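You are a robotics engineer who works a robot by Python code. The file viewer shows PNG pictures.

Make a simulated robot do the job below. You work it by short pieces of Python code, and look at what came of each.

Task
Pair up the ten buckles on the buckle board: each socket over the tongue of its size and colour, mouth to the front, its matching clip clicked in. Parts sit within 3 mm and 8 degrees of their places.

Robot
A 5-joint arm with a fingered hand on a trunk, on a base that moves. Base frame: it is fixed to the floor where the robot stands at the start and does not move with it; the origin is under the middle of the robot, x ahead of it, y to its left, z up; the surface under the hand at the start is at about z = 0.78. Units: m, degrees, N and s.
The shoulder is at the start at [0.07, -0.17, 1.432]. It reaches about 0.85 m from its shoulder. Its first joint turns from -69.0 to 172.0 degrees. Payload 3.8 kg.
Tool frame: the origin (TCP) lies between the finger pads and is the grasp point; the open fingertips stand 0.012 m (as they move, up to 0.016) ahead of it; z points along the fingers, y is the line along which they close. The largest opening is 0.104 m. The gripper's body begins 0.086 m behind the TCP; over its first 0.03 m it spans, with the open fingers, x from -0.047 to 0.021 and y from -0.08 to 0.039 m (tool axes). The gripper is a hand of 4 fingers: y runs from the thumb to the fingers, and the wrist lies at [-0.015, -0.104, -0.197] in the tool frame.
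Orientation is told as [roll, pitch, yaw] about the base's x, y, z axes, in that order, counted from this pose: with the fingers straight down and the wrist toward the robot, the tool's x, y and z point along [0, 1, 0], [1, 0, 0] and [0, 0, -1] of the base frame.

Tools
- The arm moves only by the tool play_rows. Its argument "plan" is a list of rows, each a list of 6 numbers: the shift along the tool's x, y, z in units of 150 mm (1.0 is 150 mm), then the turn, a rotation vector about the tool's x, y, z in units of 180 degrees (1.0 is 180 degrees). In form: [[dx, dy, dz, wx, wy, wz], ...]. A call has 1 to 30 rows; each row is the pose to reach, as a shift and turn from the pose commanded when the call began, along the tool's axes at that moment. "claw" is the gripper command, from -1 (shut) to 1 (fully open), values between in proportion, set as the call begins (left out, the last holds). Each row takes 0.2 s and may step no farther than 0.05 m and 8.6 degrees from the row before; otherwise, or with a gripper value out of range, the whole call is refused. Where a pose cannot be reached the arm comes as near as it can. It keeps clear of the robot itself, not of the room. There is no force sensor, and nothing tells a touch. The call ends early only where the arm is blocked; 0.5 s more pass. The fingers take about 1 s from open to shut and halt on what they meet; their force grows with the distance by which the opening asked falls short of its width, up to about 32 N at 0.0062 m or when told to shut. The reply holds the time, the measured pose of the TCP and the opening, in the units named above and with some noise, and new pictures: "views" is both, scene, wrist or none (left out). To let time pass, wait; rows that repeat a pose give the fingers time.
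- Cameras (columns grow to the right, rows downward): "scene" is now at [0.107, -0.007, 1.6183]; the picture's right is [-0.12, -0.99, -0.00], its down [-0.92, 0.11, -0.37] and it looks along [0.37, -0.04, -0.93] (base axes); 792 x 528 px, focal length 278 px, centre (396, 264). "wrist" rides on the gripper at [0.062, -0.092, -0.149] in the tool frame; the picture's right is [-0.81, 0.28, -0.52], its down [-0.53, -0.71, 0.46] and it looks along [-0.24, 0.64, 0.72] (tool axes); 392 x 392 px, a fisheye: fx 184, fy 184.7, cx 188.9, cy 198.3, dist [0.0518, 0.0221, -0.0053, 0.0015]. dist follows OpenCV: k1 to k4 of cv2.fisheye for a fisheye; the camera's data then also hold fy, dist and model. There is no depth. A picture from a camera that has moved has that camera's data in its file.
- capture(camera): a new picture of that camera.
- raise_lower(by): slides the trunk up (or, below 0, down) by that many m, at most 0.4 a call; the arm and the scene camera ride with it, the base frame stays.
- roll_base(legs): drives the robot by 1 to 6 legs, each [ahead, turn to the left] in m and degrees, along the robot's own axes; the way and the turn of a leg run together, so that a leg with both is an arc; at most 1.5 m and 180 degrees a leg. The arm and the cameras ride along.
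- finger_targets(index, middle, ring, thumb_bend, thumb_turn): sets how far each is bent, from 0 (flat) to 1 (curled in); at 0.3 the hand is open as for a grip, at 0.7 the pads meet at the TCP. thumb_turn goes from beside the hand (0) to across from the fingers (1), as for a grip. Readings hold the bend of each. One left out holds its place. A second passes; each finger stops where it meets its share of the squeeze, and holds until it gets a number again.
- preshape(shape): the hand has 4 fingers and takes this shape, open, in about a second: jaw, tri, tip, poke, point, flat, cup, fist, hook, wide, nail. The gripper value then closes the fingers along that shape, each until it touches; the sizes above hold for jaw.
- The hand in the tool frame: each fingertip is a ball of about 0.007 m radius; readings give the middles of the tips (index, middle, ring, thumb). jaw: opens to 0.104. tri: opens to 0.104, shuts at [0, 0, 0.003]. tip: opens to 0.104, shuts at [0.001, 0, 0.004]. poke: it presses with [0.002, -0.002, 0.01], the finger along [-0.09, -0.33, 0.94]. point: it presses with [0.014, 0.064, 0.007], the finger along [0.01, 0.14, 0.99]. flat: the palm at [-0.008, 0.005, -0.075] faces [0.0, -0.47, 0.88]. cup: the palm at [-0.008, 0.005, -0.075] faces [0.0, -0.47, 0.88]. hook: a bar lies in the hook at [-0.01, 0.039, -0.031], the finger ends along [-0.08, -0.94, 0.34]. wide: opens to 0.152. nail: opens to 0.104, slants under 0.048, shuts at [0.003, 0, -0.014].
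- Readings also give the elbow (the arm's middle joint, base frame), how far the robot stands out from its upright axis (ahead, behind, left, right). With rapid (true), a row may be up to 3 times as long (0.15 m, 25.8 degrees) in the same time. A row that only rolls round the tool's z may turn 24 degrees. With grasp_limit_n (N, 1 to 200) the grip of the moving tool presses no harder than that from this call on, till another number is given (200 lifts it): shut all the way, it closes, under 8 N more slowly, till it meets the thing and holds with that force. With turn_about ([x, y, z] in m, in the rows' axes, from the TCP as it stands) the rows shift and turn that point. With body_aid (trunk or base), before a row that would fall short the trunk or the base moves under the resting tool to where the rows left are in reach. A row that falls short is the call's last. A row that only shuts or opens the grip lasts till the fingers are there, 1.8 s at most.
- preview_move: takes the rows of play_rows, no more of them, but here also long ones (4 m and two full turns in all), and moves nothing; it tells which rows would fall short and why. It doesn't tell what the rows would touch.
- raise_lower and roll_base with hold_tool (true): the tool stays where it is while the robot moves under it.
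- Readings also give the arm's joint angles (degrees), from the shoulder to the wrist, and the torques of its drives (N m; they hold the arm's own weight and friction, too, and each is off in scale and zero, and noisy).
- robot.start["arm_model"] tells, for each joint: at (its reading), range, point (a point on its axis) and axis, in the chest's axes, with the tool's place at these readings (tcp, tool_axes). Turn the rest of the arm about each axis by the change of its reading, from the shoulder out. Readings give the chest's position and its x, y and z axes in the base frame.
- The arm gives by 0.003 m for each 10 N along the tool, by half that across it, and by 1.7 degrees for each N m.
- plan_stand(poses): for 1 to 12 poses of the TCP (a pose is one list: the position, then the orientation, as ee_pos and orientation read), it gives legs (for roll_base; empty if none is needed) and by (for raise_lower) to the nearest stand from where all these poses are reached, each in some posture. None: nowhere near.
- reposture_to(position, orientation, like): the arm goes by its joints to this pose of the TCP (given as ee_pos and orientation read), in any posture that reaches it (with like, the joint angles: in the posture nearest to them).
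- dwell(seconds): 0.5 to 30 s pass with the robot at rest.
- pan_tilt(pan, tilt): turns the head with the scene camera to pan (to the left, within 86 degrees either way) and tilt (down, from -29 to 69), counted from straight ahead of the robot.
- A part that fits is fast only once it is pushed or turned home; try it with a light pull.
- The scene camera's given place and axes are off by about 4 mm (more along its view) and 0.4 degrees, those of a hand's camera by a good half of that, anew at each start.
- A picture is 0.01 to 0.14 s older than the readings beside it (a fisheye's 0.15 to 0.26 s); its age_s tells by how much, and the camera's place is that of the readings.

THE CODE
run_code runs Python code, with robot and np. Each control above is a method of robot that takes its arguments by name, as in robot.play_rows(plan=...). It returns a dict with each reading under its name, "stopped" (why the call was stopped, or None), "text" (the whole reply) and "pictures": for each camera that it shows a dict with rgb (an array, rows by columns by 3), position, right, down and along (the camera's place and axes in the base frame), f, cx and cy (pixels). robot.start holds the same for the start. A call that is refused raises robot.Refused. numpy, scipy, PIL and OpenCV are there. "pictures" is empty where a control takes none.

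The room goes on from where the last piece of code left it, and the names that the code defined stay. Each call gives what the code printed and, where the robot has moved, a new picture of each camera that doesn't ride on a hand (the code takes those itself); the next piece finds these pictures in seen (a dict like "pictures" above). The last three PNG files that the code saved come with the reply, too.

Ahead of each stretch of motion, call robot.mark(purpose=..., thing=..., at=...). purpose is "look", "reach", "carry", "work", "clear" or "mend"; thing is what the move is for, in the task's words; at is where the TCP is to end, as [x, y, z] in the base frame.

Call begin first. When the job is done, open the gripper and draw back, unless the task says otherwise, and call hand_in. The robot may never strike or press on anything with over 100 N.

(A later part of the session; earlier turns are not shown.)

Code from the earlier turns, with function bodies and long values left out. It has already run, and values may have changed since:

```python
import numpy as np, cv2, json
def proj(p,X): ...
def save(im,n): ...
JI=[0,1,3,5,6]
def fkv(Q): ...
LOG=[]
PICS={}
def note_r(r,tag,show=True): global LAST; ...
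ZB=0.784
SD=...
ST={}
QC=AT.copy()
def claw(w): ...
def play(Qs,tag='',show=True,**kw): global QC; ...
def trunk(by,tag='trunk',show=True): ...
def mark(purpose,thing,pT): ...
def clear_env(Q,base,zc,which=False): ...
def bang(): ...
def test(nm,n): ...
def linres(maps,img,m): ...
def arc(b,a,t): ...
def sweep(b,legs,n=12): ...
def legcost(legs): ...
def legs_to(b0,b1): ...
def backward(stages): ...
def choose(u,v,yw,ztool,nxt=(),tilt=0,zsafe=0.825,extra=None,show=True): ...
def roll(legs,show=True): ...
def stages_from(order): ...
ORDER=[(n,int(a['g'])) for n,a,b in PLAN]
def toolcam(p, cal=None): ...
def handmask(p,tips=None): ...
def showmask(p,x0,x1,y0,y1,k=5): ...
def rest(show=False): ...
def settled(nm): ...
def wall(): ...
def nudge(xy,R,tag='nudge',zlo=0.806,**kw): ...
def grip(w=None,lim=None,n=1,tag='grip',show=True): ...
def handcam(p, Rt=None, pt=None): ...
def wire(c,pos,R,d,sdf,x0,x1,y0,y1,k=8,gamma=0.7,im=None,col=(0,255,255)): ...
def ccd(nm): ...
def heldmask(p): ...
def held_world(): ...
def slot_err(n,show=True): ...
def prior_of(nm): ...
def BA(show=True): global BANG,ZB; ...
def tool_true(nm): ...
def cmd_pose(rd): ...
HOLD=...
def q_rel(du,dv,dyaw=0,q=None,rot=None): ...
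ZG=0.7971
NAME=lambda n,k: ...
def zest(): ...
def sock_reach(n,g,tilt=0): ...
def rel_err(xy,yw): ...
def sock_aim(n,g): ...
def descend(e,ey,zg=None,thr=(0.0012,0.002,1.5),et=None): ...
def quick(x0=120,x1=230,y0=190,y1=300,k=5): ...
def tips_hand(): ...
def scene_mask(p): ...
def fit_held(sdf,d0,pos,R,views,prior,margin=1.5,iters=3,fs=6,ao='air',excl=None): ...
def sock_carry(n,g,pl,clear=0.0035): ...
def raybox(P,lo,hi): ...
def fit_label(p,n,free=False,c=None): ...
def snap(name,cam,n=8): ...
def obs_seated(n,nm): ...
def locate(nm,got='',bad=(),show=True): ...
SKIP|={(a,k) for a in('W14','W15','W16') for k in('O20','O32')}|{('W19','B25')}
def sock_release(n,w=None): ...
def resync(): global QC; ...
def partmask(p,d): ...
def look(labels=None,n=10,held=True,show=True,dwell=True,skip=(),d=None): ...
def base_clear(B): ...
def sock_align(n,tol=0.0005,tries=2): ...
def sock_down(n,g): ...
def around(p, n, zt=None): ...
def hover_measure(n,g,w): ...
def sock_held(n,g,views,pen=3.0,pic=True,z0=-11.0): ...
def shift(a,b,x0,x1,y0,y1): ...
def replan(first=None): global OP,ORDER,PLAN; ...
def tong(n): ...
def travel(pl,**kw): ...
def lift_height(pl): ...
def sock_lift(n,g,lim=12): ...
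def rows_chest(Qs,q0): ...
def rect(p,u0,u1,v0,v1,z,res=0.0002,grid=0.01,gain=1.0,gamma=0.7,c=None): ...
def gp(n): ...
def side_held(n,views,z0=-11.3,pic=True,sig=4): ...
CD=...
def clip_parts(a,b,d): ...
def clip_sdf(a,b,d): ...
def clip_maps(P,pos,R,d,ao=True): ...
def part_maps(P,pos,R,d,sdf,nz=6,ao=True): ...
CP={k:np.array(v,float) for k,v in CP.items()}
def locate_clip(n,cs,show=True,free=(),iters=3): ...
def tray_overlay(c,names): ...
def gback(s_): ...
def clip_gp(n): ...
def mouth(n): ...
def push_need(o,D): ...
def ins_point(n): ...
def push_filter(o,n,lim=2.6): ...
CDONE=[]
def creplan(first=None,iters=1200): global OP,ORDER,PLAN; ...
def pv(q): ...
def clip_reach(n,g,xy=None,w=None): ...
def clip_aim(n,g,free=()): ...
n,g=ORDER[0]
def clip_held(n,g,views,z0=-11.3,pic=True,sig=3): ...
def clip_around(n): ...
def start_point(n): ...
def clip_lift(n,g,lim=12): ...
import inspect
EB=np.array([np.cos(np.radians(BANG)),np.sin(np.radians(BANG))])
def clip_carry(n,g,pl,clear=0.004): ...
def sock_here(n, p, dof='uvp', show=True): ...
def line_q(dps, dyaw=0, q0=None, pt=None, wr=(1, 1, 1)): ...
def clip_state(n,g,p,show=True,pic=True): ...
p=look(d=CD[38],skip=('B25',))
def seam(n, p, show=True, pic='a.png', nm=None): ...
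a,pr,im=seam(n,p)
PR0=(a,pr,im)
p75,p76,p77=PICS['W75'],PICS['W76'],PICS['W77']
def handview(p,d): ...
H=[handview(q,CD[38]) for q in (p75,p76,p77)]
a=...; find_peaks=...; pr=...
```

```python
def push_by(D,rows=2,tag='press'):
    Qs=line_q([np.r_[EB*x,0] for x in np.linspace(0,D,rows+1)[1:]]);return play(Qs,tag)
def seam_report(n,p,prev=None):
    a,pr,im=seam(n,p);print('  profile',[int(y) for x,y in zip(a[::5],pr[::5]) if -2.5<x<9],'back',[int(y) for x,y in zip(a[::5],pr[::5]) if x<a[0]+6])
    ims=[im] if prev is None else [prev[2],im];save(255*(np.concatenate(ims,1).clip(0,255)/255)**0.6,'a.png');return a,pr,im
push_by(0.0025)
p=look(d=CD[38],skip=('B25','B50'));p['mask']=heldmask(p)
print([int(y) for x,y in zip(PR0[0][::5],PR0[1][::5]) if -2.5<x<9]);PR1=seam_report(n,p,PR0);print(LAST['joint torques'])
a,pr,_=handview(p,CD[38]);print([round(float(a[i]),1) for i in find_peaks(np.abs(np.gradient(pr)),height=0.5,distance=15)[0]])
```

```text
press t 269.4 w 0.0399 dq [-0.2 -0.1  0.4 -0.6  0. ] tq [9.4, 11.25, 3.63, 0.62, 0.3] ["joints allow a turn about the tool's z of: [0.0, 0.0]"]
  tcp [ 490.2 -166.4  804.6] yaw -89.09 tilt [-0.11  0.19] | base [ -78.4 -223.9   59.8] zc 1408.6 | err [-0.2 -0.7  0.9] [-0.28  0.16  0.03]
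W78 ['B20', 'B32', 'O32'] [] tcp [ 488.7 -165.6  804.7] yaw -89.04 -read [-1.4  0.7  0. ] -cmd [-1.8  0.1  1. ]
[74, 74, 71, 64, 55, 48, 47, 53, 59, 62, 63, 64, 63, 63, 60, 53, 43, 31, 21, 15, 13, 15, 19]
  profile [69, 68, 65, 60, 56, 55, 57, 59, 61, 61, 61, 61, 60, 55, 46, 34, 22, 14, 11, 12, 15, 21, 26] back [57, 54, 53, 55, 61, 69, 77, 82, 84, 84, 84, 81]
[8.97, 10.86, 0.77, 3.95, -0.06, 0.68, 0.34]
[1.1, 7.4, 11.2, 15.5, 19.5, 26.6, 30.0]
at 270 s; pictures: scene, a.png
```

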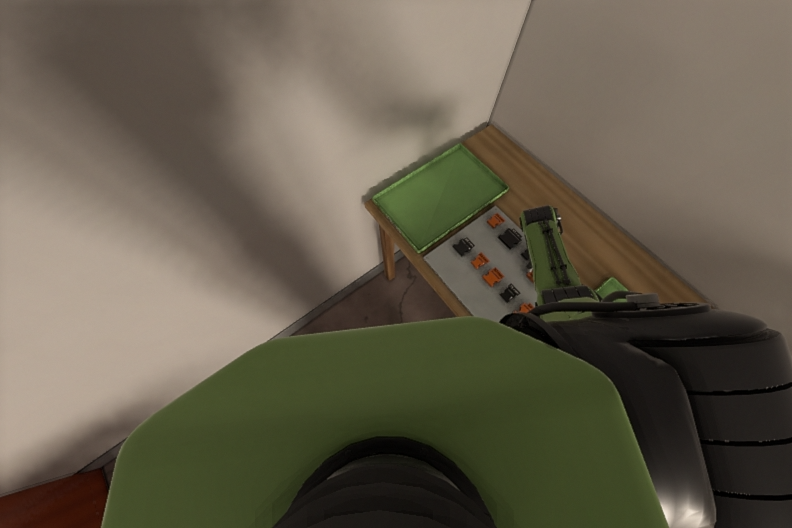

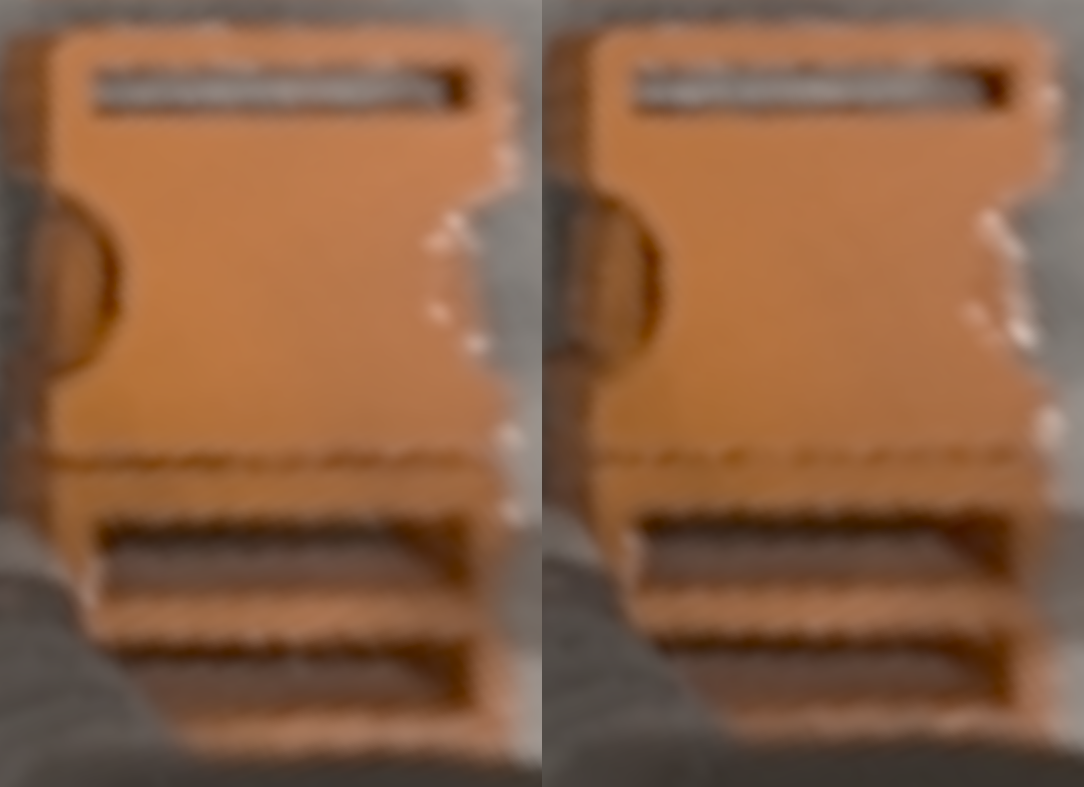

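```python
push_by(-0.007,3,'pull')
p=look(d=CD[38],skip=('B25','B50'));p['mask']=heldmask(p)
PR2=seam_report(n,p,PR1);print(LAST['joint torques'])
a,pr,_=handview(p,CD[38]);print([round(float(a[i]),1) for i in find_peaks(np.abs(np.gradient(pr)),height=0.5,distance=15)[0]])
```

```text
pull t 270.7 w 0.0401 dq [-0.1  0.2  0.4 -0.3 -0. ] tq [6.61, 7.32, 2.88, -0.77, 0.13] ["joints allow a turn about the tool's z of: [0.0, 0.0]"]
  tcp [ 485.2 -165.5  805. ] yaw -88.98 tilt [0.17 0.16] | base [ -76.5 -223.8   59.8] zc 1408.5 | err [0.7 0.2 2.2] [-0.16 -0.15  0.12]
W79 ['B20', 'B32'] [] tcp [ 485.  -165.3  804.9] yaw -88.94 -read [0.3 0.2 0. ] -cmd [0.6 0.2 2. ]
  profile [73, 73, 73, 71, 68, 63, 59, 58, 61, 64, 66, 66, 66, 66, 65, 60, 50, 37, 25, 16, 13, 13, 15] back [65, 61, 58, 54, 52, 51, 55, 64, 75, 83, 86, 87]
[5.92, 6.74, 0.16, 2.7, -0.08, -0.87, 0.01]
[-1.9, 4.6, 8.5, 12.7, 16.8, 24.3, 28.4]
at 271 s; pictures: scene, a.png
```

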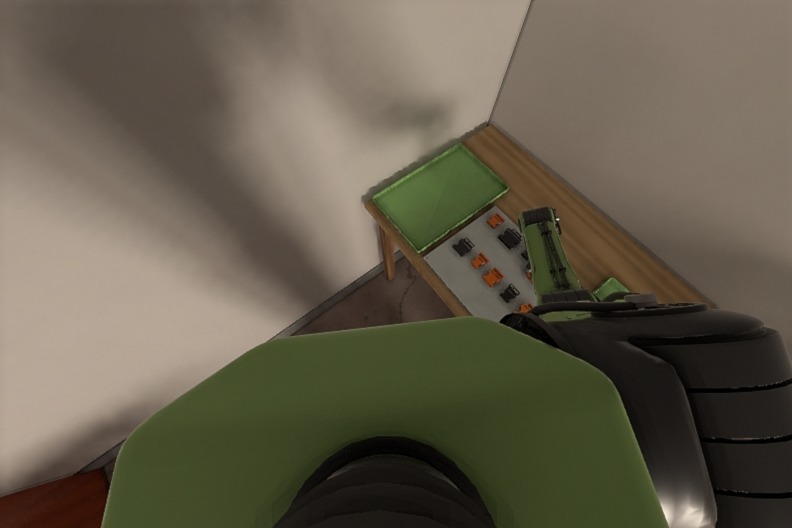

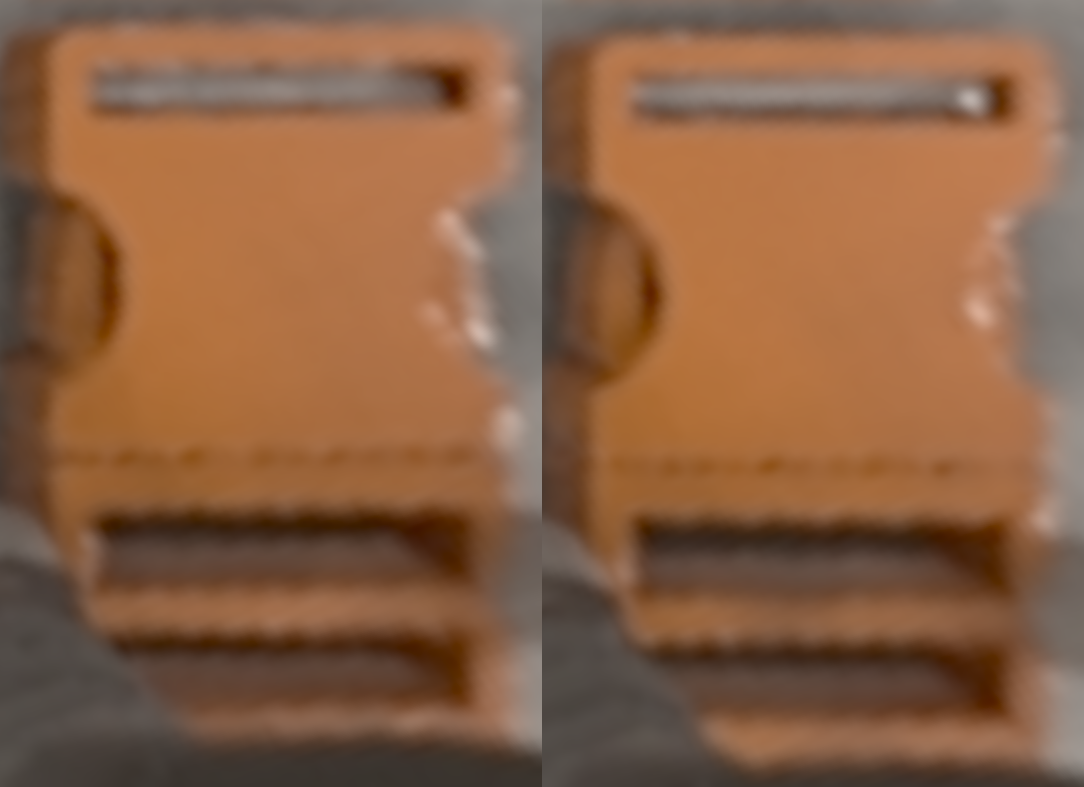

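```python
push_by(-0.0025,1,'pull')
p=look(d=CD[38],skip=('B25','B50'));p['mask']=heldmask(p)
PR3=seam_report(n,p,PR2);print(LAST['joint torques'])
a,pr,_=handview(p,CD[38]);print([round(float(a[i]),1) for i in find_peaks(np.abs(np.gradient(pr)),height=0.5,distance=15)[0]])
```

```text
pull t 271.9 w 0.0405 dq [-0.1  0.2  0.7 -0.5 -0. ] tq [4.63, 4.14, 2.57, -1.6, -0.03] ["joints allow a turn about the tool's z of: [0.0, 0.0]"]
  tcp [ 484.1 -165.5  805.4] yaw -88.97 tilt [0.13 0.01] | base [ -75.5 -223.8   59.8] zc 1408.5 | err [1.7 0.3 3. ] [ 0.02 -0.15  0.13]
W80 ['B20', 'B32'] [] tcp [ 483.7 -165.4  805.2] yaw -88.95 -read [-0.4  0.1 -0.1] -cmd [1.2 0.3 2.9]
  profile [70, 70, 70, 69, 67, 63, 58, 56, 57, 60, 62, 63, 63, 63, 63, 60, 53, 42, 29, 19, 12, 10, 10] back [65, 62, 57, 53, 50, 50, 54, 62, 71, 77, 80, 81]
[4.74, 4.63, 0.56, 2.2, -0.01, -1.6, -0.13]
[-3.0, 3.7, 7.5, 11.3, 15.6, 23.5, 28.2]
at 272 s; pictures: scene, a.png
```

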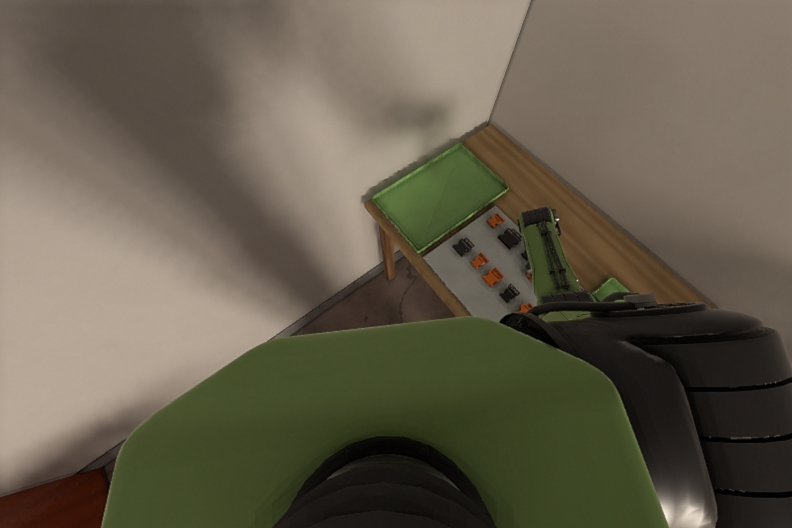

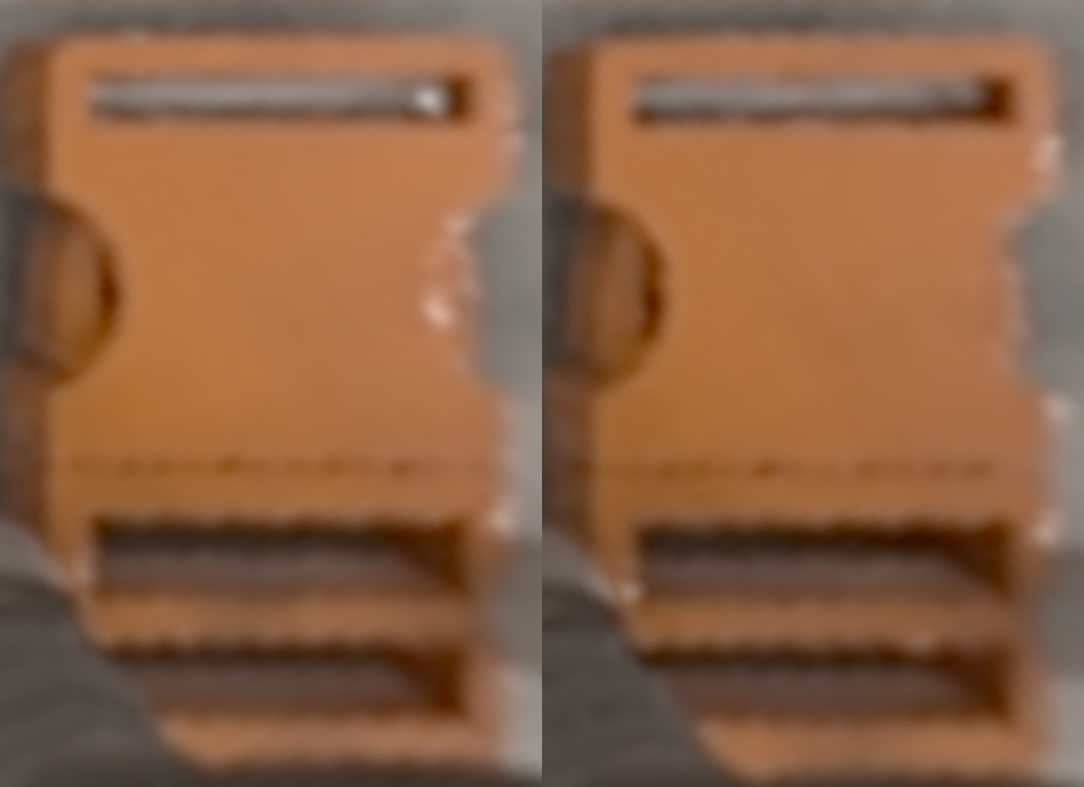

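```python
def clip_release(n):
    d=CD[int(n[1:])];mark('clear',NAME(n,'clip'),ST['p']+[0,0,0.05]);grip((d['W']+8)/1e3,show=False);CDONE.append(n);print('open',LAST['gripper_width'])
clip_release(n)
p=quick(100,230,165,295,7)
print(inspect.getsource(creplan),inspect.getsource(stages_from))
print(ORDER)
```

```text
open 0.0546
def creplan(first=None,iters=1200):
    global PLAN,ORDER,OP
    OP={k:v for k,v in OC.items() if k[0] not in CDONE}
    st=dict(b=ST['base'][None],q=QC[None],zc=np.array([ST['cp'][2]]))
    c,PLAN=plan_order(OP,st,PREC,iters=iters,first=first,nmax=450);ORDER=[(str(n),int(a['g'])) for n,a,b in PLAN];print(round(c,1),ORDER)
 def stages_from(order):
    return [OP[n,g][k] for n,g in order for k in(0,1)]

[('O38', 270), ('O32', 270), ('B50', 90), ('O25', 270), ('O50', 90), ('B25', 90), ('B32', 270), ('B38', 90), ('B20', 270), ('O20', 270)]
at 274 s; pictures: scene, a.png
```

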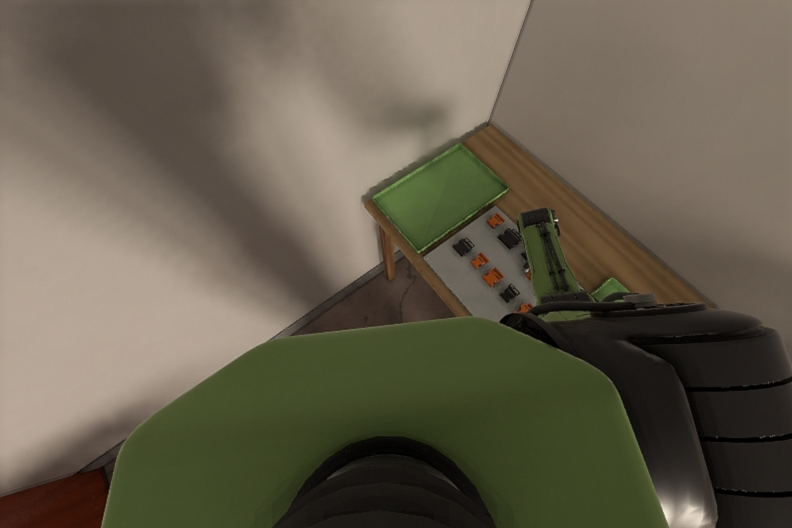

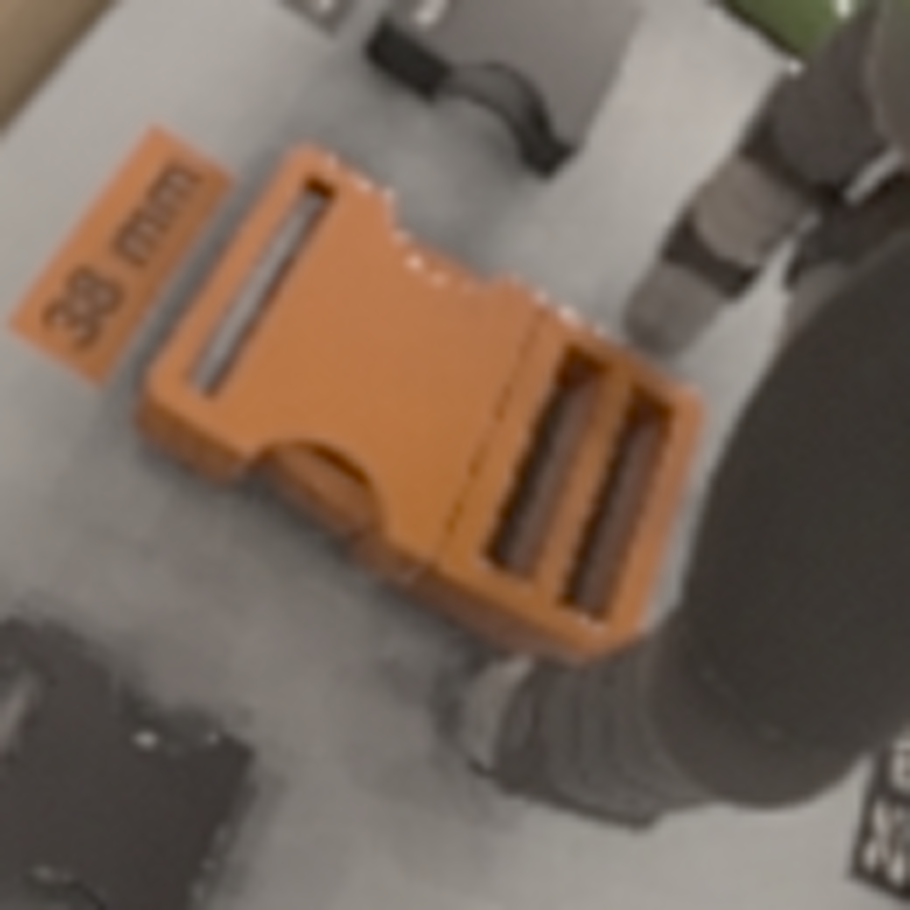

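```python
def clip_reach(n,g,xy=None,w=None,dyaw=0):
    d=CD[int(n[1:])];u,v=clip_gp(n) if xy is None else xy;i=ORDER.index((n,g))
    pl=choose(u,v,CP[n][2]+g+dyaw,ZG,stages_from(ORDER[i:])[1:6])
    by=lift_height(pl)
    if by>0.003: mark('clear',NAME(CDONE[-1],'clip'),ST['p']+[0,0,by]);trunk(by,show=False)
    mark('reach',NAME(n,'clip'),[u,v,ZG])
    travel(pl,claw=claw(w or (d['W']+12)/1e3),show=False);print('  tcp',(ST['p']*1e3).round(1),'base',ST['base'].round(3));return pl
ORDER=ORDER[1:];n,g=ORDER[0]
pl=clip_reach(n,g);e,et,ey=clip_aim(n,g)
```

```text
legs [[-0.045, -15.0]] base first; base [-0.104 -0.259 44.771] q [ 12.  38.  35. -51.  92.] zc 1.413 lift 0.047 rows 8 low 0.825 wall 0.167 dz [ 0.77 -0.16 -0.42  0.22 -0.08]
  landed off [ 1.2  1.2 -0. ]
  tcp [ 574.2 -484.6  839.7] base [-0.104 -0.259 44.766]
O32 shoulder [ 586.6 -477.9   32.4] rms 9.5 {}
  to go: table [ 1.1 -0.7] tool [0.5 1.2] yaw -0.7
at 280 s; pictures: scene, a.png
```

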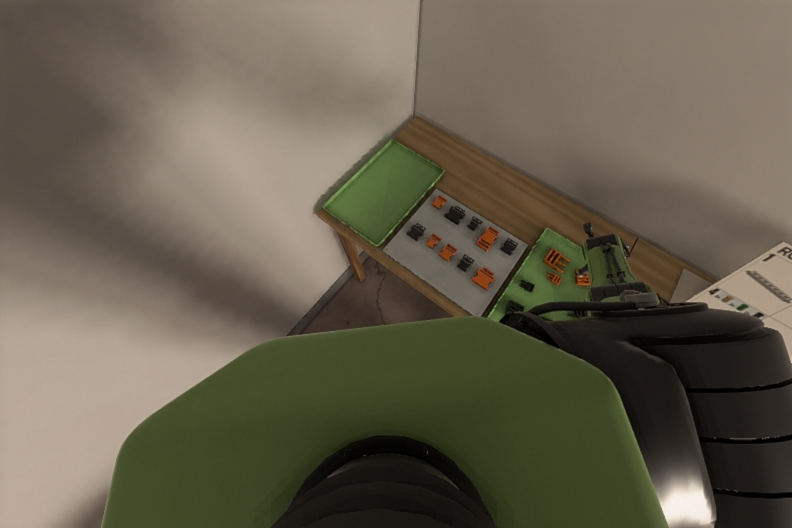

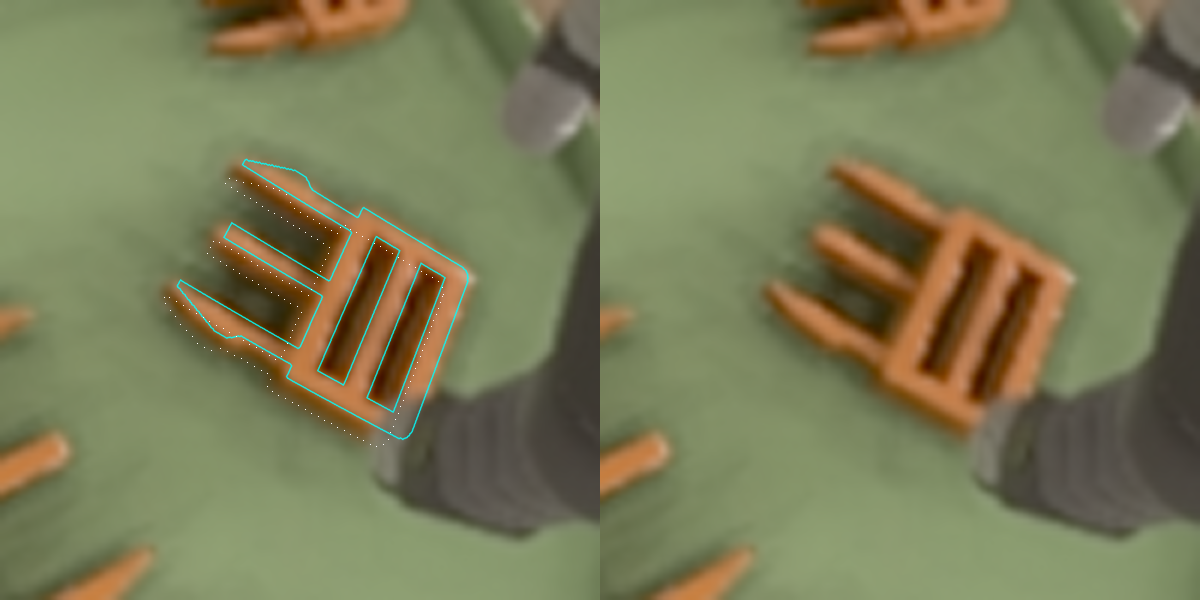

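```python
pO32=PICS[ST['nm']]
descend(e,ey,et=et,thr=(0.0015,0.002,1.5));assert clip_around(n)<0.004
pl,w=clip_lift(n,g);clip_held(n,g,[w])
```

```text
trunk -0.0429 t 280.7 w 0.0509 dq [ 0.2  0.1 -0.3  0.2 -0.2] tq [5.96, 11.8, 1.96, 0.03, 0.14] 
  tcp [ 575.3 -485.   798.4] yaw -56.82 tilt [0.2  0.07] | base [-104.3 -259.4   44.8] zc 1415.5 | err [ 1.2 -0.7  0.3] [ 0.   -0.16  0.02]
  zest 0.7977
  between fingers [-0.5  1.8] rms 8.7
legs [[-0.09, 30.0]] base first; base [-0.149 -0.336 74.766] q [ 25.  19.  37. -96. 151.] zc 1.429 lift 0.050 rows 10 low 0.826 wall 0.252 dz [ 1.36  0.12 -0.62  0.55  0.31]
w 0.0341
held [ -0.2  14.6 -11.2] roll,pitch,yaw [-0.1  1.8 -0.9] rms 8.9 prior [ 0.5  0.9 -0.1  0.6 -0.2] tips [[24.0, 0.1, -3.4], [-25.8, 0.0, -3.1]]
at 283 s; pictures: scene, a.png
```

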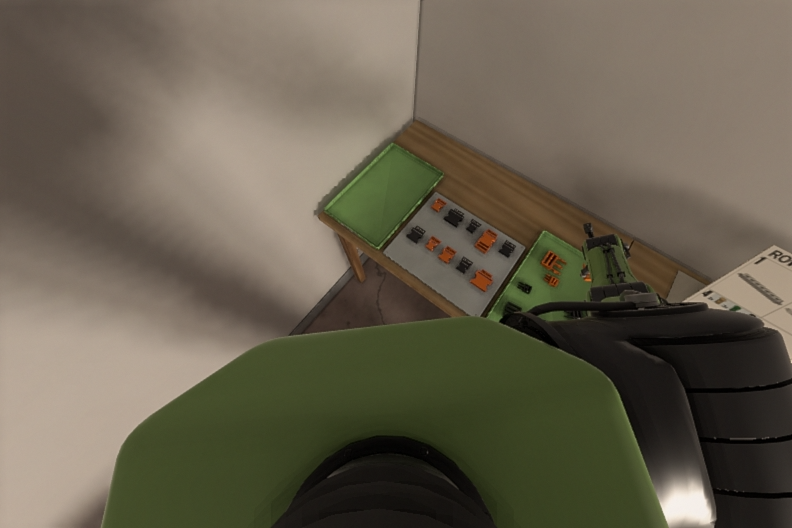

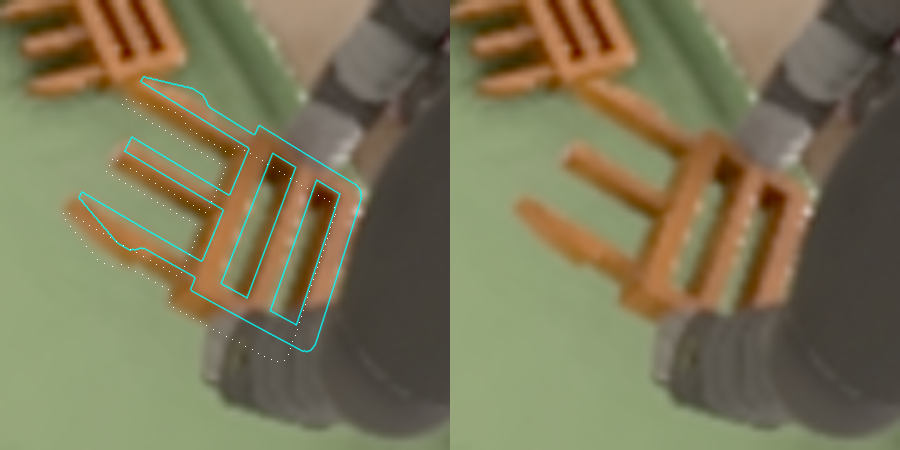

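```python
def clip_measure(n,g):
    d=CD[int(n[1:])];p=look(d=d,skip=SKIP());p['mask']=heldmask(p);clip_held(n,g,[p],pic=False);S=clip_state(n,g,p);return p,S
def SKIP(): return ()
clip_carry(n,g,pl,clear=0.002)
p,S=clip_measure(n,g)
```

```text
landed off [-1.  -1.3  0.2]
aim [313.6 -88.6] tcp [313.8 -87.4 805.7] q [ 21.4  17.5  43.6 -99.7 152.2] w 0.0339
W83 ['O20', 'O32', 'B25', 'O50'] [] tcp [313.9 -87.8 806. ] yaw -88.71 -read [ 0.2 -0.6  0.5] -cmd [0.4 0.5 0.9]
held [ -0.1  15.  -11.1] roll,pitch,yaw [-0.2  0.1 -0.9] rms 9.5 prior [ 0.6  0.3 -0.1  0.  -0.2] tips [[24.0, 0.1, -3.4], [-25.8, 0.0, -3.1]]
  socket: slot off tongue [0.2 0.1] mouth [359.2 -87.8 792.9] dir 0.5 rms 4.5
  shoulder gap 30.2 (prongs 25.7) side tip -0.6 shoulder -0.7 dz -2.0 dyaw 0.1
at 290 s; pictures: scene, a.png
```

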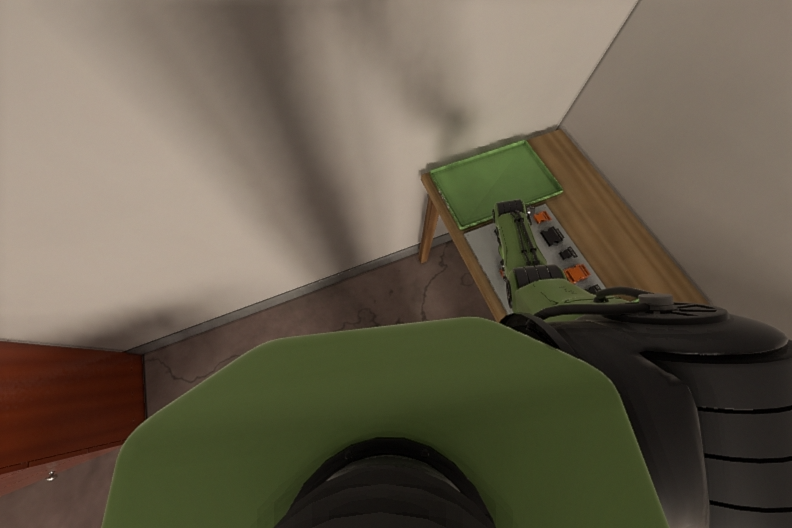

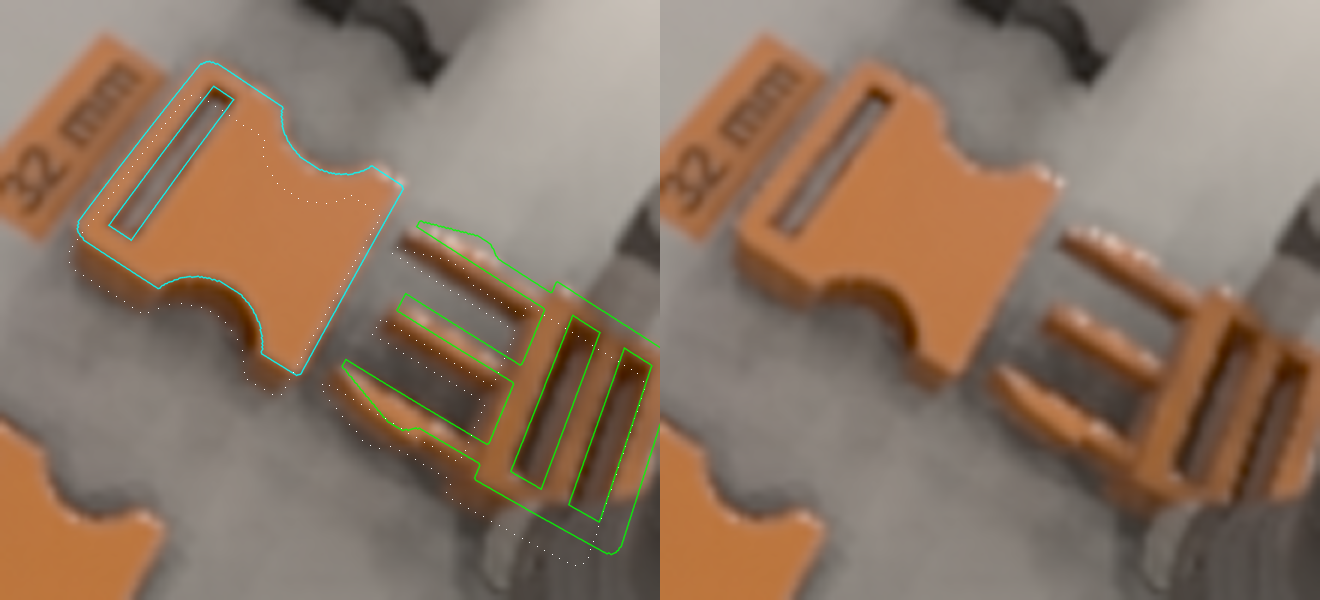

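```python
def force():
    # rough contact force on the tool (table frame) from the change of the joint torques since the hover
    P,R,pts,axs=fkv(QC);J=np.cross(axs[0],P[0]-pts[0]);dt=np.array(LAST['joint torques'])[JI]-force.t0;sg=np.array([1.0,1.0,0.5,0.2,0.15])
    A=np.vstack([J/sg[:,None],np.eye(3)/20]);f=np.linalg.lstsq(A,np.r_[dt/sg,0,0,0],rcond=None)[0];return (ST['cR']@f).round(1)
def clip_push(n,S,upto,first=True):
    d=CD[int(n[1:])];free=max(0.002,S['gap']-d['Lp']/1e3-0.0008)
    if first:
        force.t0=np.array(LAST['joint torques'])[JI];mark('work',NAME(n,'clip'),[*(ST['p'][:2]+S['gap']*EB),ST['p'][2]+S['dz']])
        xs=[free*0.45,free,free+0.002];fr=[0.65,1,1]
    else: xs=[0.003];fr=[0]
    k=max(1,int(np.ceil((upto-0.003-xs[-1])/0.005)));xs+=list(np.linspace(xs[-1],upto-0.003,k+1)[1:])+[upto];fr+=[fr[-1]]*(k+1)
    dy=S['dyaw'] if abs(S['dyaw'])>0.5 else 0;side=S['side0'] if dy else S['side']
    dps=[np.r_[EB*x+S['nrm']*side*f,(S['dz']-0.0001)*f] for x,f in zip(xs,fr)]
    Qs=line_q(dps,dyaw=[dy*f for f in fr]);txt=robot.preview_move(plan=rows_chest(Qs,QC))['text'];print('  rot',line_q.rot.round(2),'q',Qs[-1].round(1));assert txt.startswith('every row'),txt
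    play(Qs,'push',show=False);print('  force',force(),'w',LAST['gripper_width'])
clip_push(n,S,S['gap']-CD[32]['Lp']/1e3+0.009)
p=look(d=CD[32]);p['mask']=heldmask(p);S=clip_state(n,g,p);print(force())
```

```text
rot [ 0.08  0.06 -0.03] q [ 23.8  18.5  38.6 -96.8 151. ]
  force [ 1.8 -0.4 -4.5] w 0.0338
W84 ['O20', 'O32', 'B25', 'O50'] [] tcp [326.  -88.8 805.1] yaw -88.70 -read [-0.4 -0.1 -0.6] -cmd [-0.9  0.2  1.9]
  socket: slot off tongue [-0.2 -0.3] mouth [358.8 -88.7 792.9] dir 1.3 rms 4.4
  shoulder gap 17.8 (prongs 25.7) side tip -0.3 shoulder -0.7 dz -1.1 dyaw 0.9
[ 2.3 -1.  -3.6]
at 292 s; pictures: scene, a.png
```

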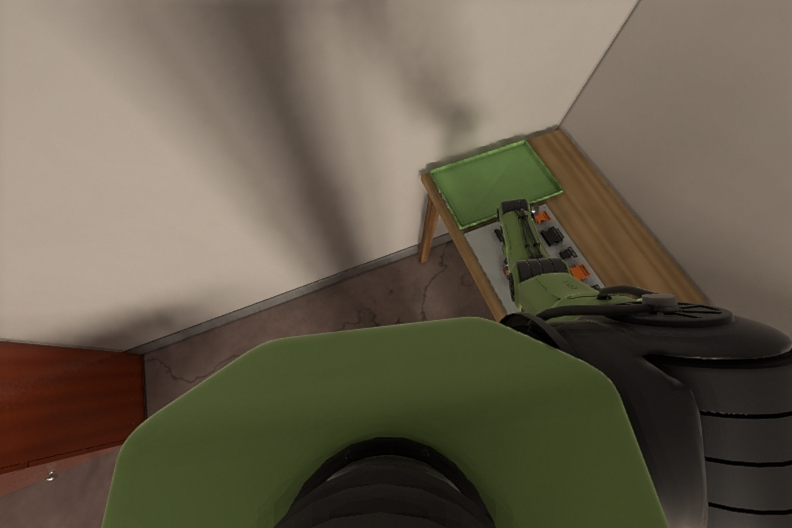

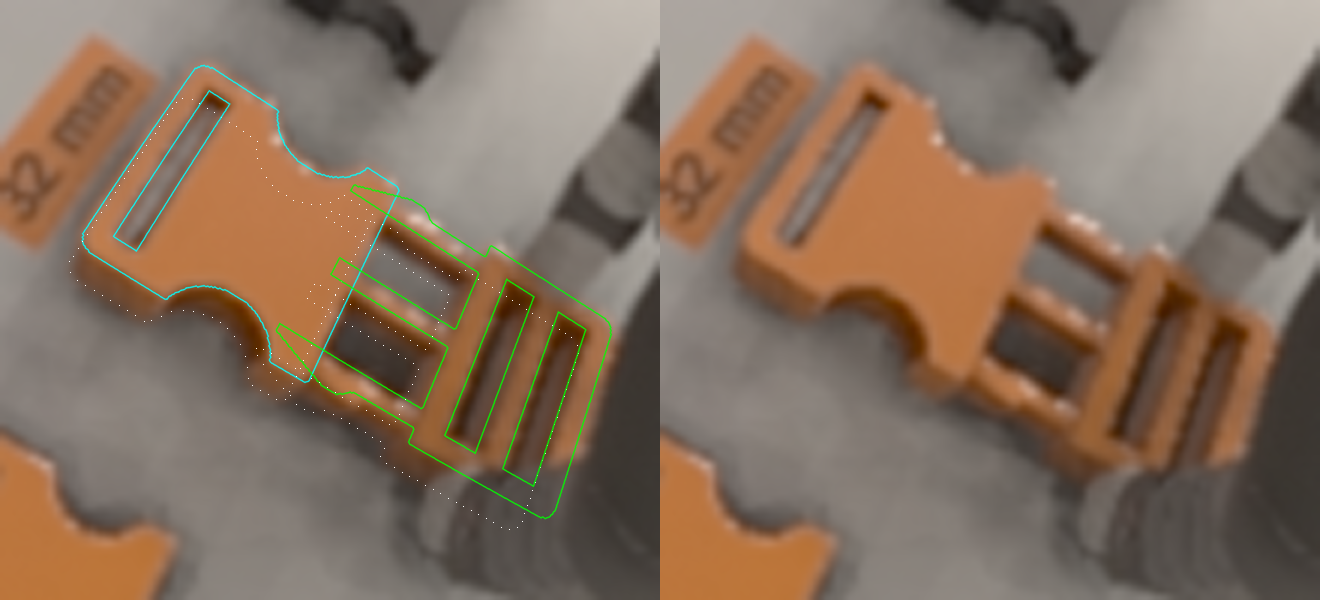

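```python
def seam_width(n,p,prev=None,pic=True):
    a,pr,im=seam(n,p);k=np.where((a>-3)&(a<3.5))[0];i=k[np.argmin(pr[k]-np.interp(a[k],[-3,3.5],[pr[k[0]],pr[k[-1]]]))]
    base=np.interp(a,[a[i]-2.6,a[i]+2.6],[pr[i-26],pr[i+26]]);wd=(1-pr/base)[i-26:i+26].sum()*0.1
    print('  seam at %.1f darkness %.2f mm'%(a[i],wd),'force',force())
    if pic: save(255*(np.concatenate([im] if prev is None else [prev,im],1).clip(0,255)/max(120,np.percentile(im,99.5))).clip(0,1)**0.6,'a.png')
    return wd,im
for q_ in ('W77','W78','W79','W80'):
    ST0=ST['nm'];ST['nm']=q_;seam_width('O38',PICS[q_],pic=False);ST['nm']=ST0
S.update(dz=0.0004,side=0,dyaw=0)
clip_push(n,S,S['gap']+0.0045,first=False)
p=look(d=CD[32]);wd,im0=seam_width(n,p)
```

```text
seam at 0.4 darkness 0.66 mm force [ 2.3 -1.  -3.6]
  seam at -0.0 darkness 0.33 mm force [ 2.3 -1.  -3.6]
  seam at 0.9 darkness 0.34 mm force [ 2.3 -1.  -3.6]
  seam at 1.2 darkness 0.32 mm force [ 2.3 -1.  -3.6]
  rot [ 0.47  0.21 -0.13] q [ 28.2  20.1  29.8 -91.9 148.8]
  force [ 7.2 -1.5 -4.6] w 0.0333
W85 ['B20', 'B32', 'B38', 'B25'] [(('W85', 'B20'), [-0.5, 0.1])] tcp [346.7 -88.8 804.4] yaw -88.73 -read [ 1.3 -1.   0.6] -cmd [-1.7 -0.1  0.7]
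  seam at -0.4 darkness 0.34 mm force [ 7.  -1.2 -4.6]
at 294 s; pictures: scene, a.png
```

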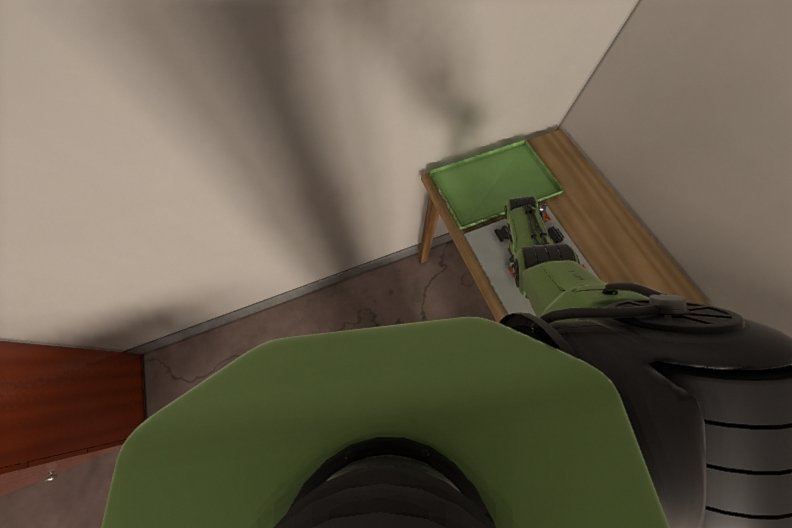

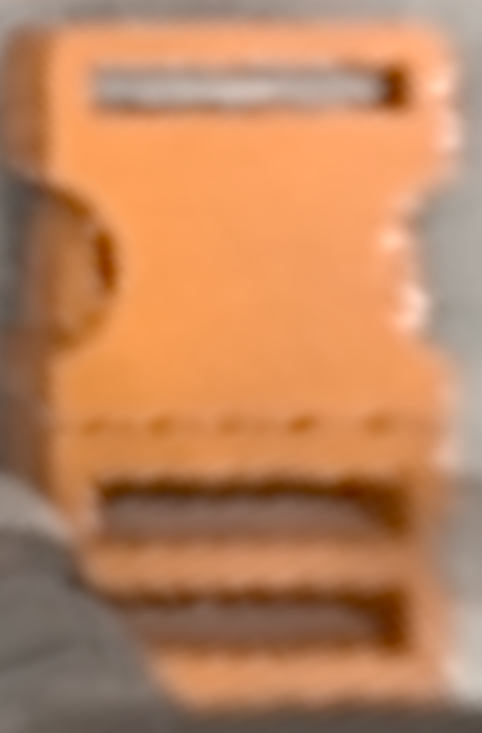

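```python
def pull_test(n,im0,D=0.009):
    Qs=line_q([np.r_[-EB*x,0] for x in np.linspace(0,D,4)[1:]]);play(Qs,'pull',show=False)
    p=look(d=CD[int(n[1:])]);return seam_width(n,p,im0)
wd,im1=pull_test(n,im0)
```

```text
W86 ['B38', 'O20', 'B25'] [] tcp [342.3 -88.2 804.9] yaw -88.69 -read [ 0.3  0.3 -0.6] -cmd [1.7 0.8 2. ]
  seam at 0.7 darkness 0.35 mm force [-1.9 -0.6 -2.5]
at 296 s; pictures: scene, a.png
```

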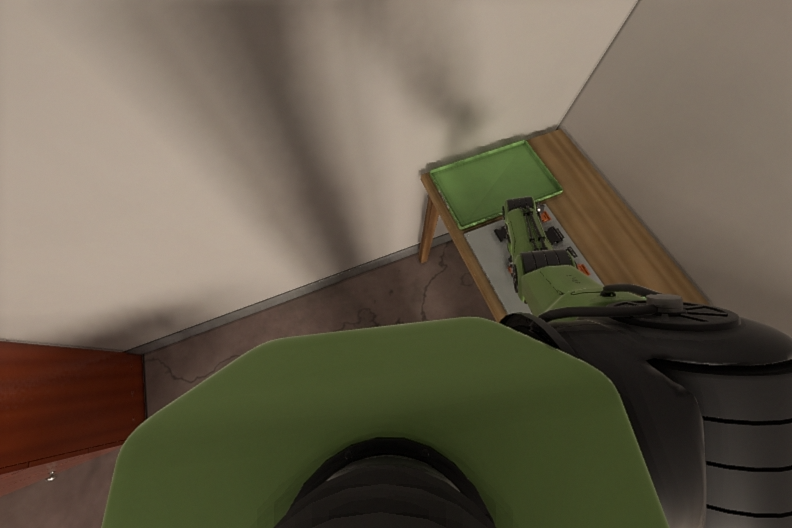

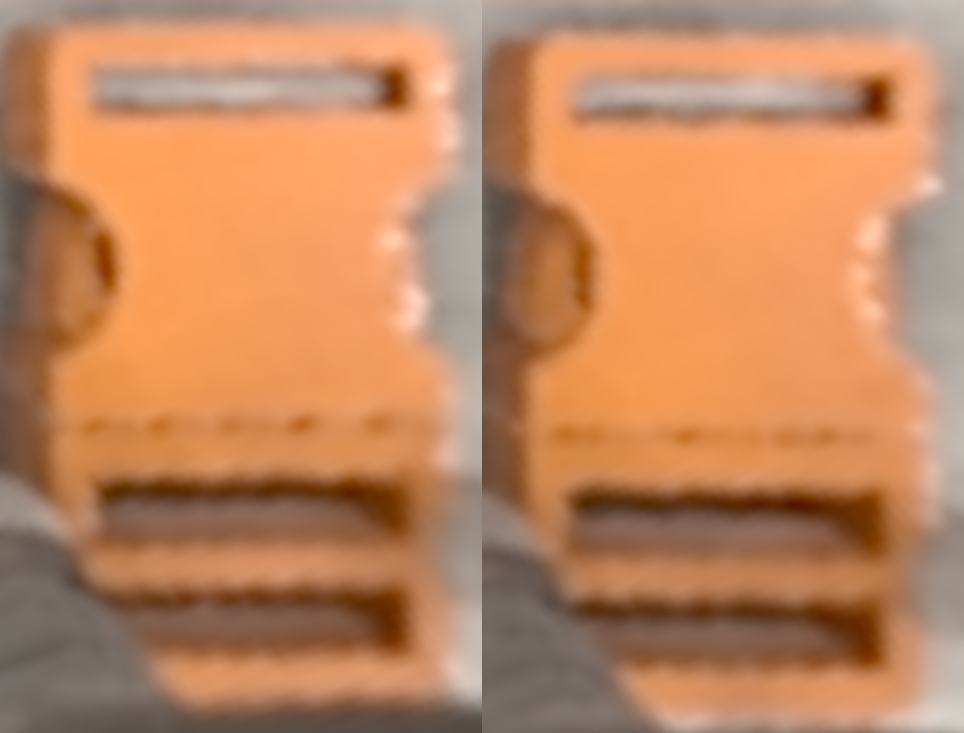

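```python
clip_release(n)
ORDER=ORDER[1:];n,g=ORDER[0]
pl=clip_reach(n,g);e,et,ey=clip_aim(n,g)
```

```text
open 0.0491
legs [[0.09, -27.5]] base first; base [-0.107 -0.259 47.55 ] q [-23.  32.  84. -80. 126.] zc 1.427 lift 0.040 rows 8 low 0.825 wall 0.288 dz [ 0.3   0.99 -0.77  0.08  0.18]
  landed off [ 2.   2.4 -0.3]
  tcp [ 368.8 -448.2  849.1] base [-0.106 -0.257 47.205]
B50 shoulder [ 354.6 -455.2 -161.5] rms 5.5 {}
  to go: table [ 0.1 -1.3] tool [-0.3  1.3] yaw -1.1
at 303 s; pictures: scene, a.png
```

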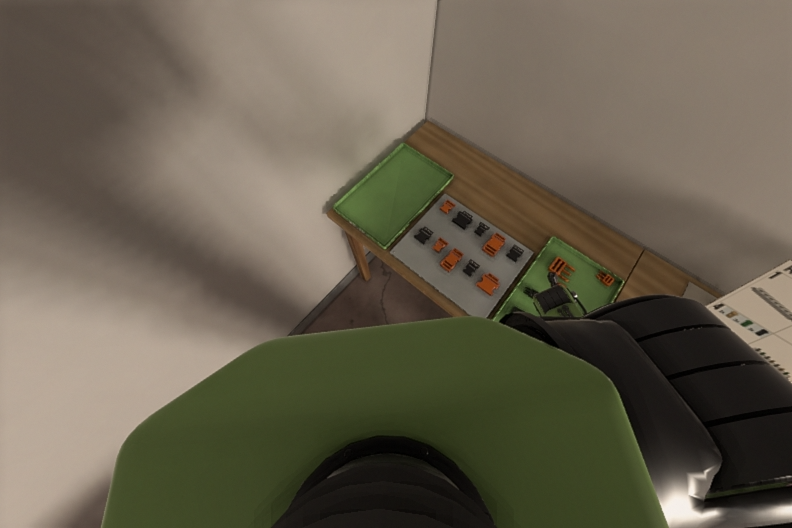

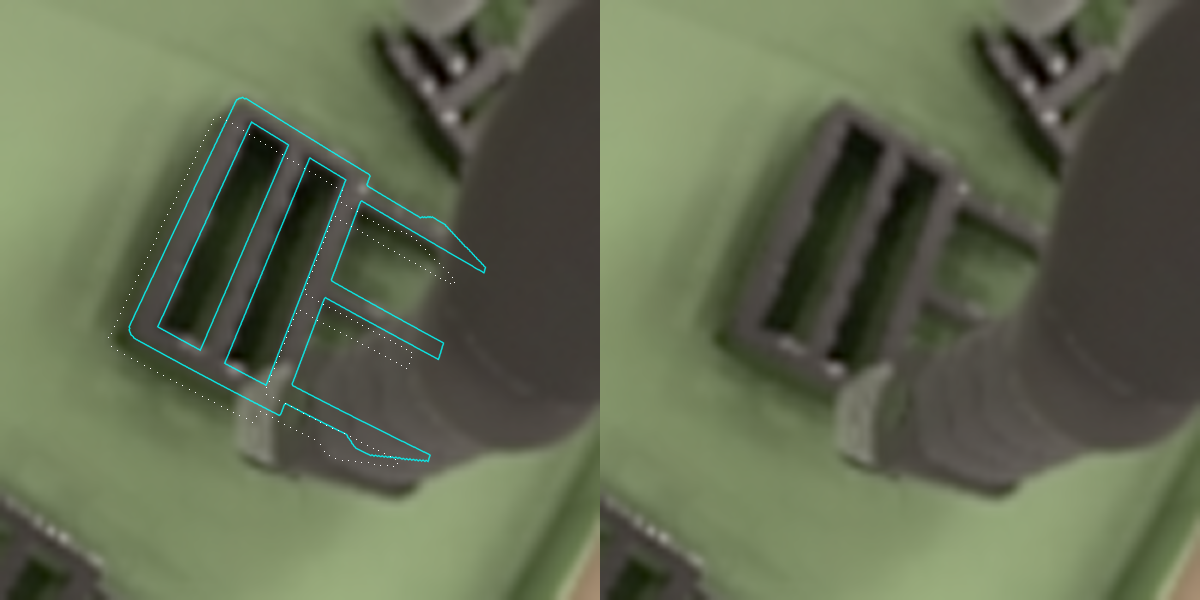

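```python
descend(e,ey,et=et,thr=(0.0015,0.002,1.5));assert clip_around(n)<0.004
pl,w=clip_lift(n,g);clip_held(n,g,[w],z0=-11.7)
```

```text
trunk -0.0516 t 303.8 w 0.0726 dq [ 0.1 -0.1  0.4 -0.5  0. ] tq [0.36, 7.57, 2.17, -0.34, 0.0] 
  tcp [ 370.4 -446.4  796.4] yaw -70.39 tilt [ 0.01 -0.1 ] | base [-105.7 -257.1   47.2] zc 1424.5 | err [-0.4  3.7  0.3] [ 0.1   0.05 -0.  ]
  zest 0.7965
  between fingers [-0.3  1.9] rms 6.0
legs [[0.165, 15.0]] base first; base [-0.01  -0.123 62.207] q [-57.  87. 111.  -5.  63.] zc 1.266 lift 0.044 rows 21 low 0.828 wall 0.270 dz [ 0.64  0.33 -0.    0.06  0.02]
w 0.0517
held [ -2.6 -18.2 -12.1] roll,pitch,yaw [0.9 0.9 1.2] rms 5.9 prior [-0.  -0.2  0.4  0.3  0.3] tips [[30.1, 0.0, -3.1], [-36.4, -0.1, -3.3]]
at 307 s; pictures: scene, a.png
```

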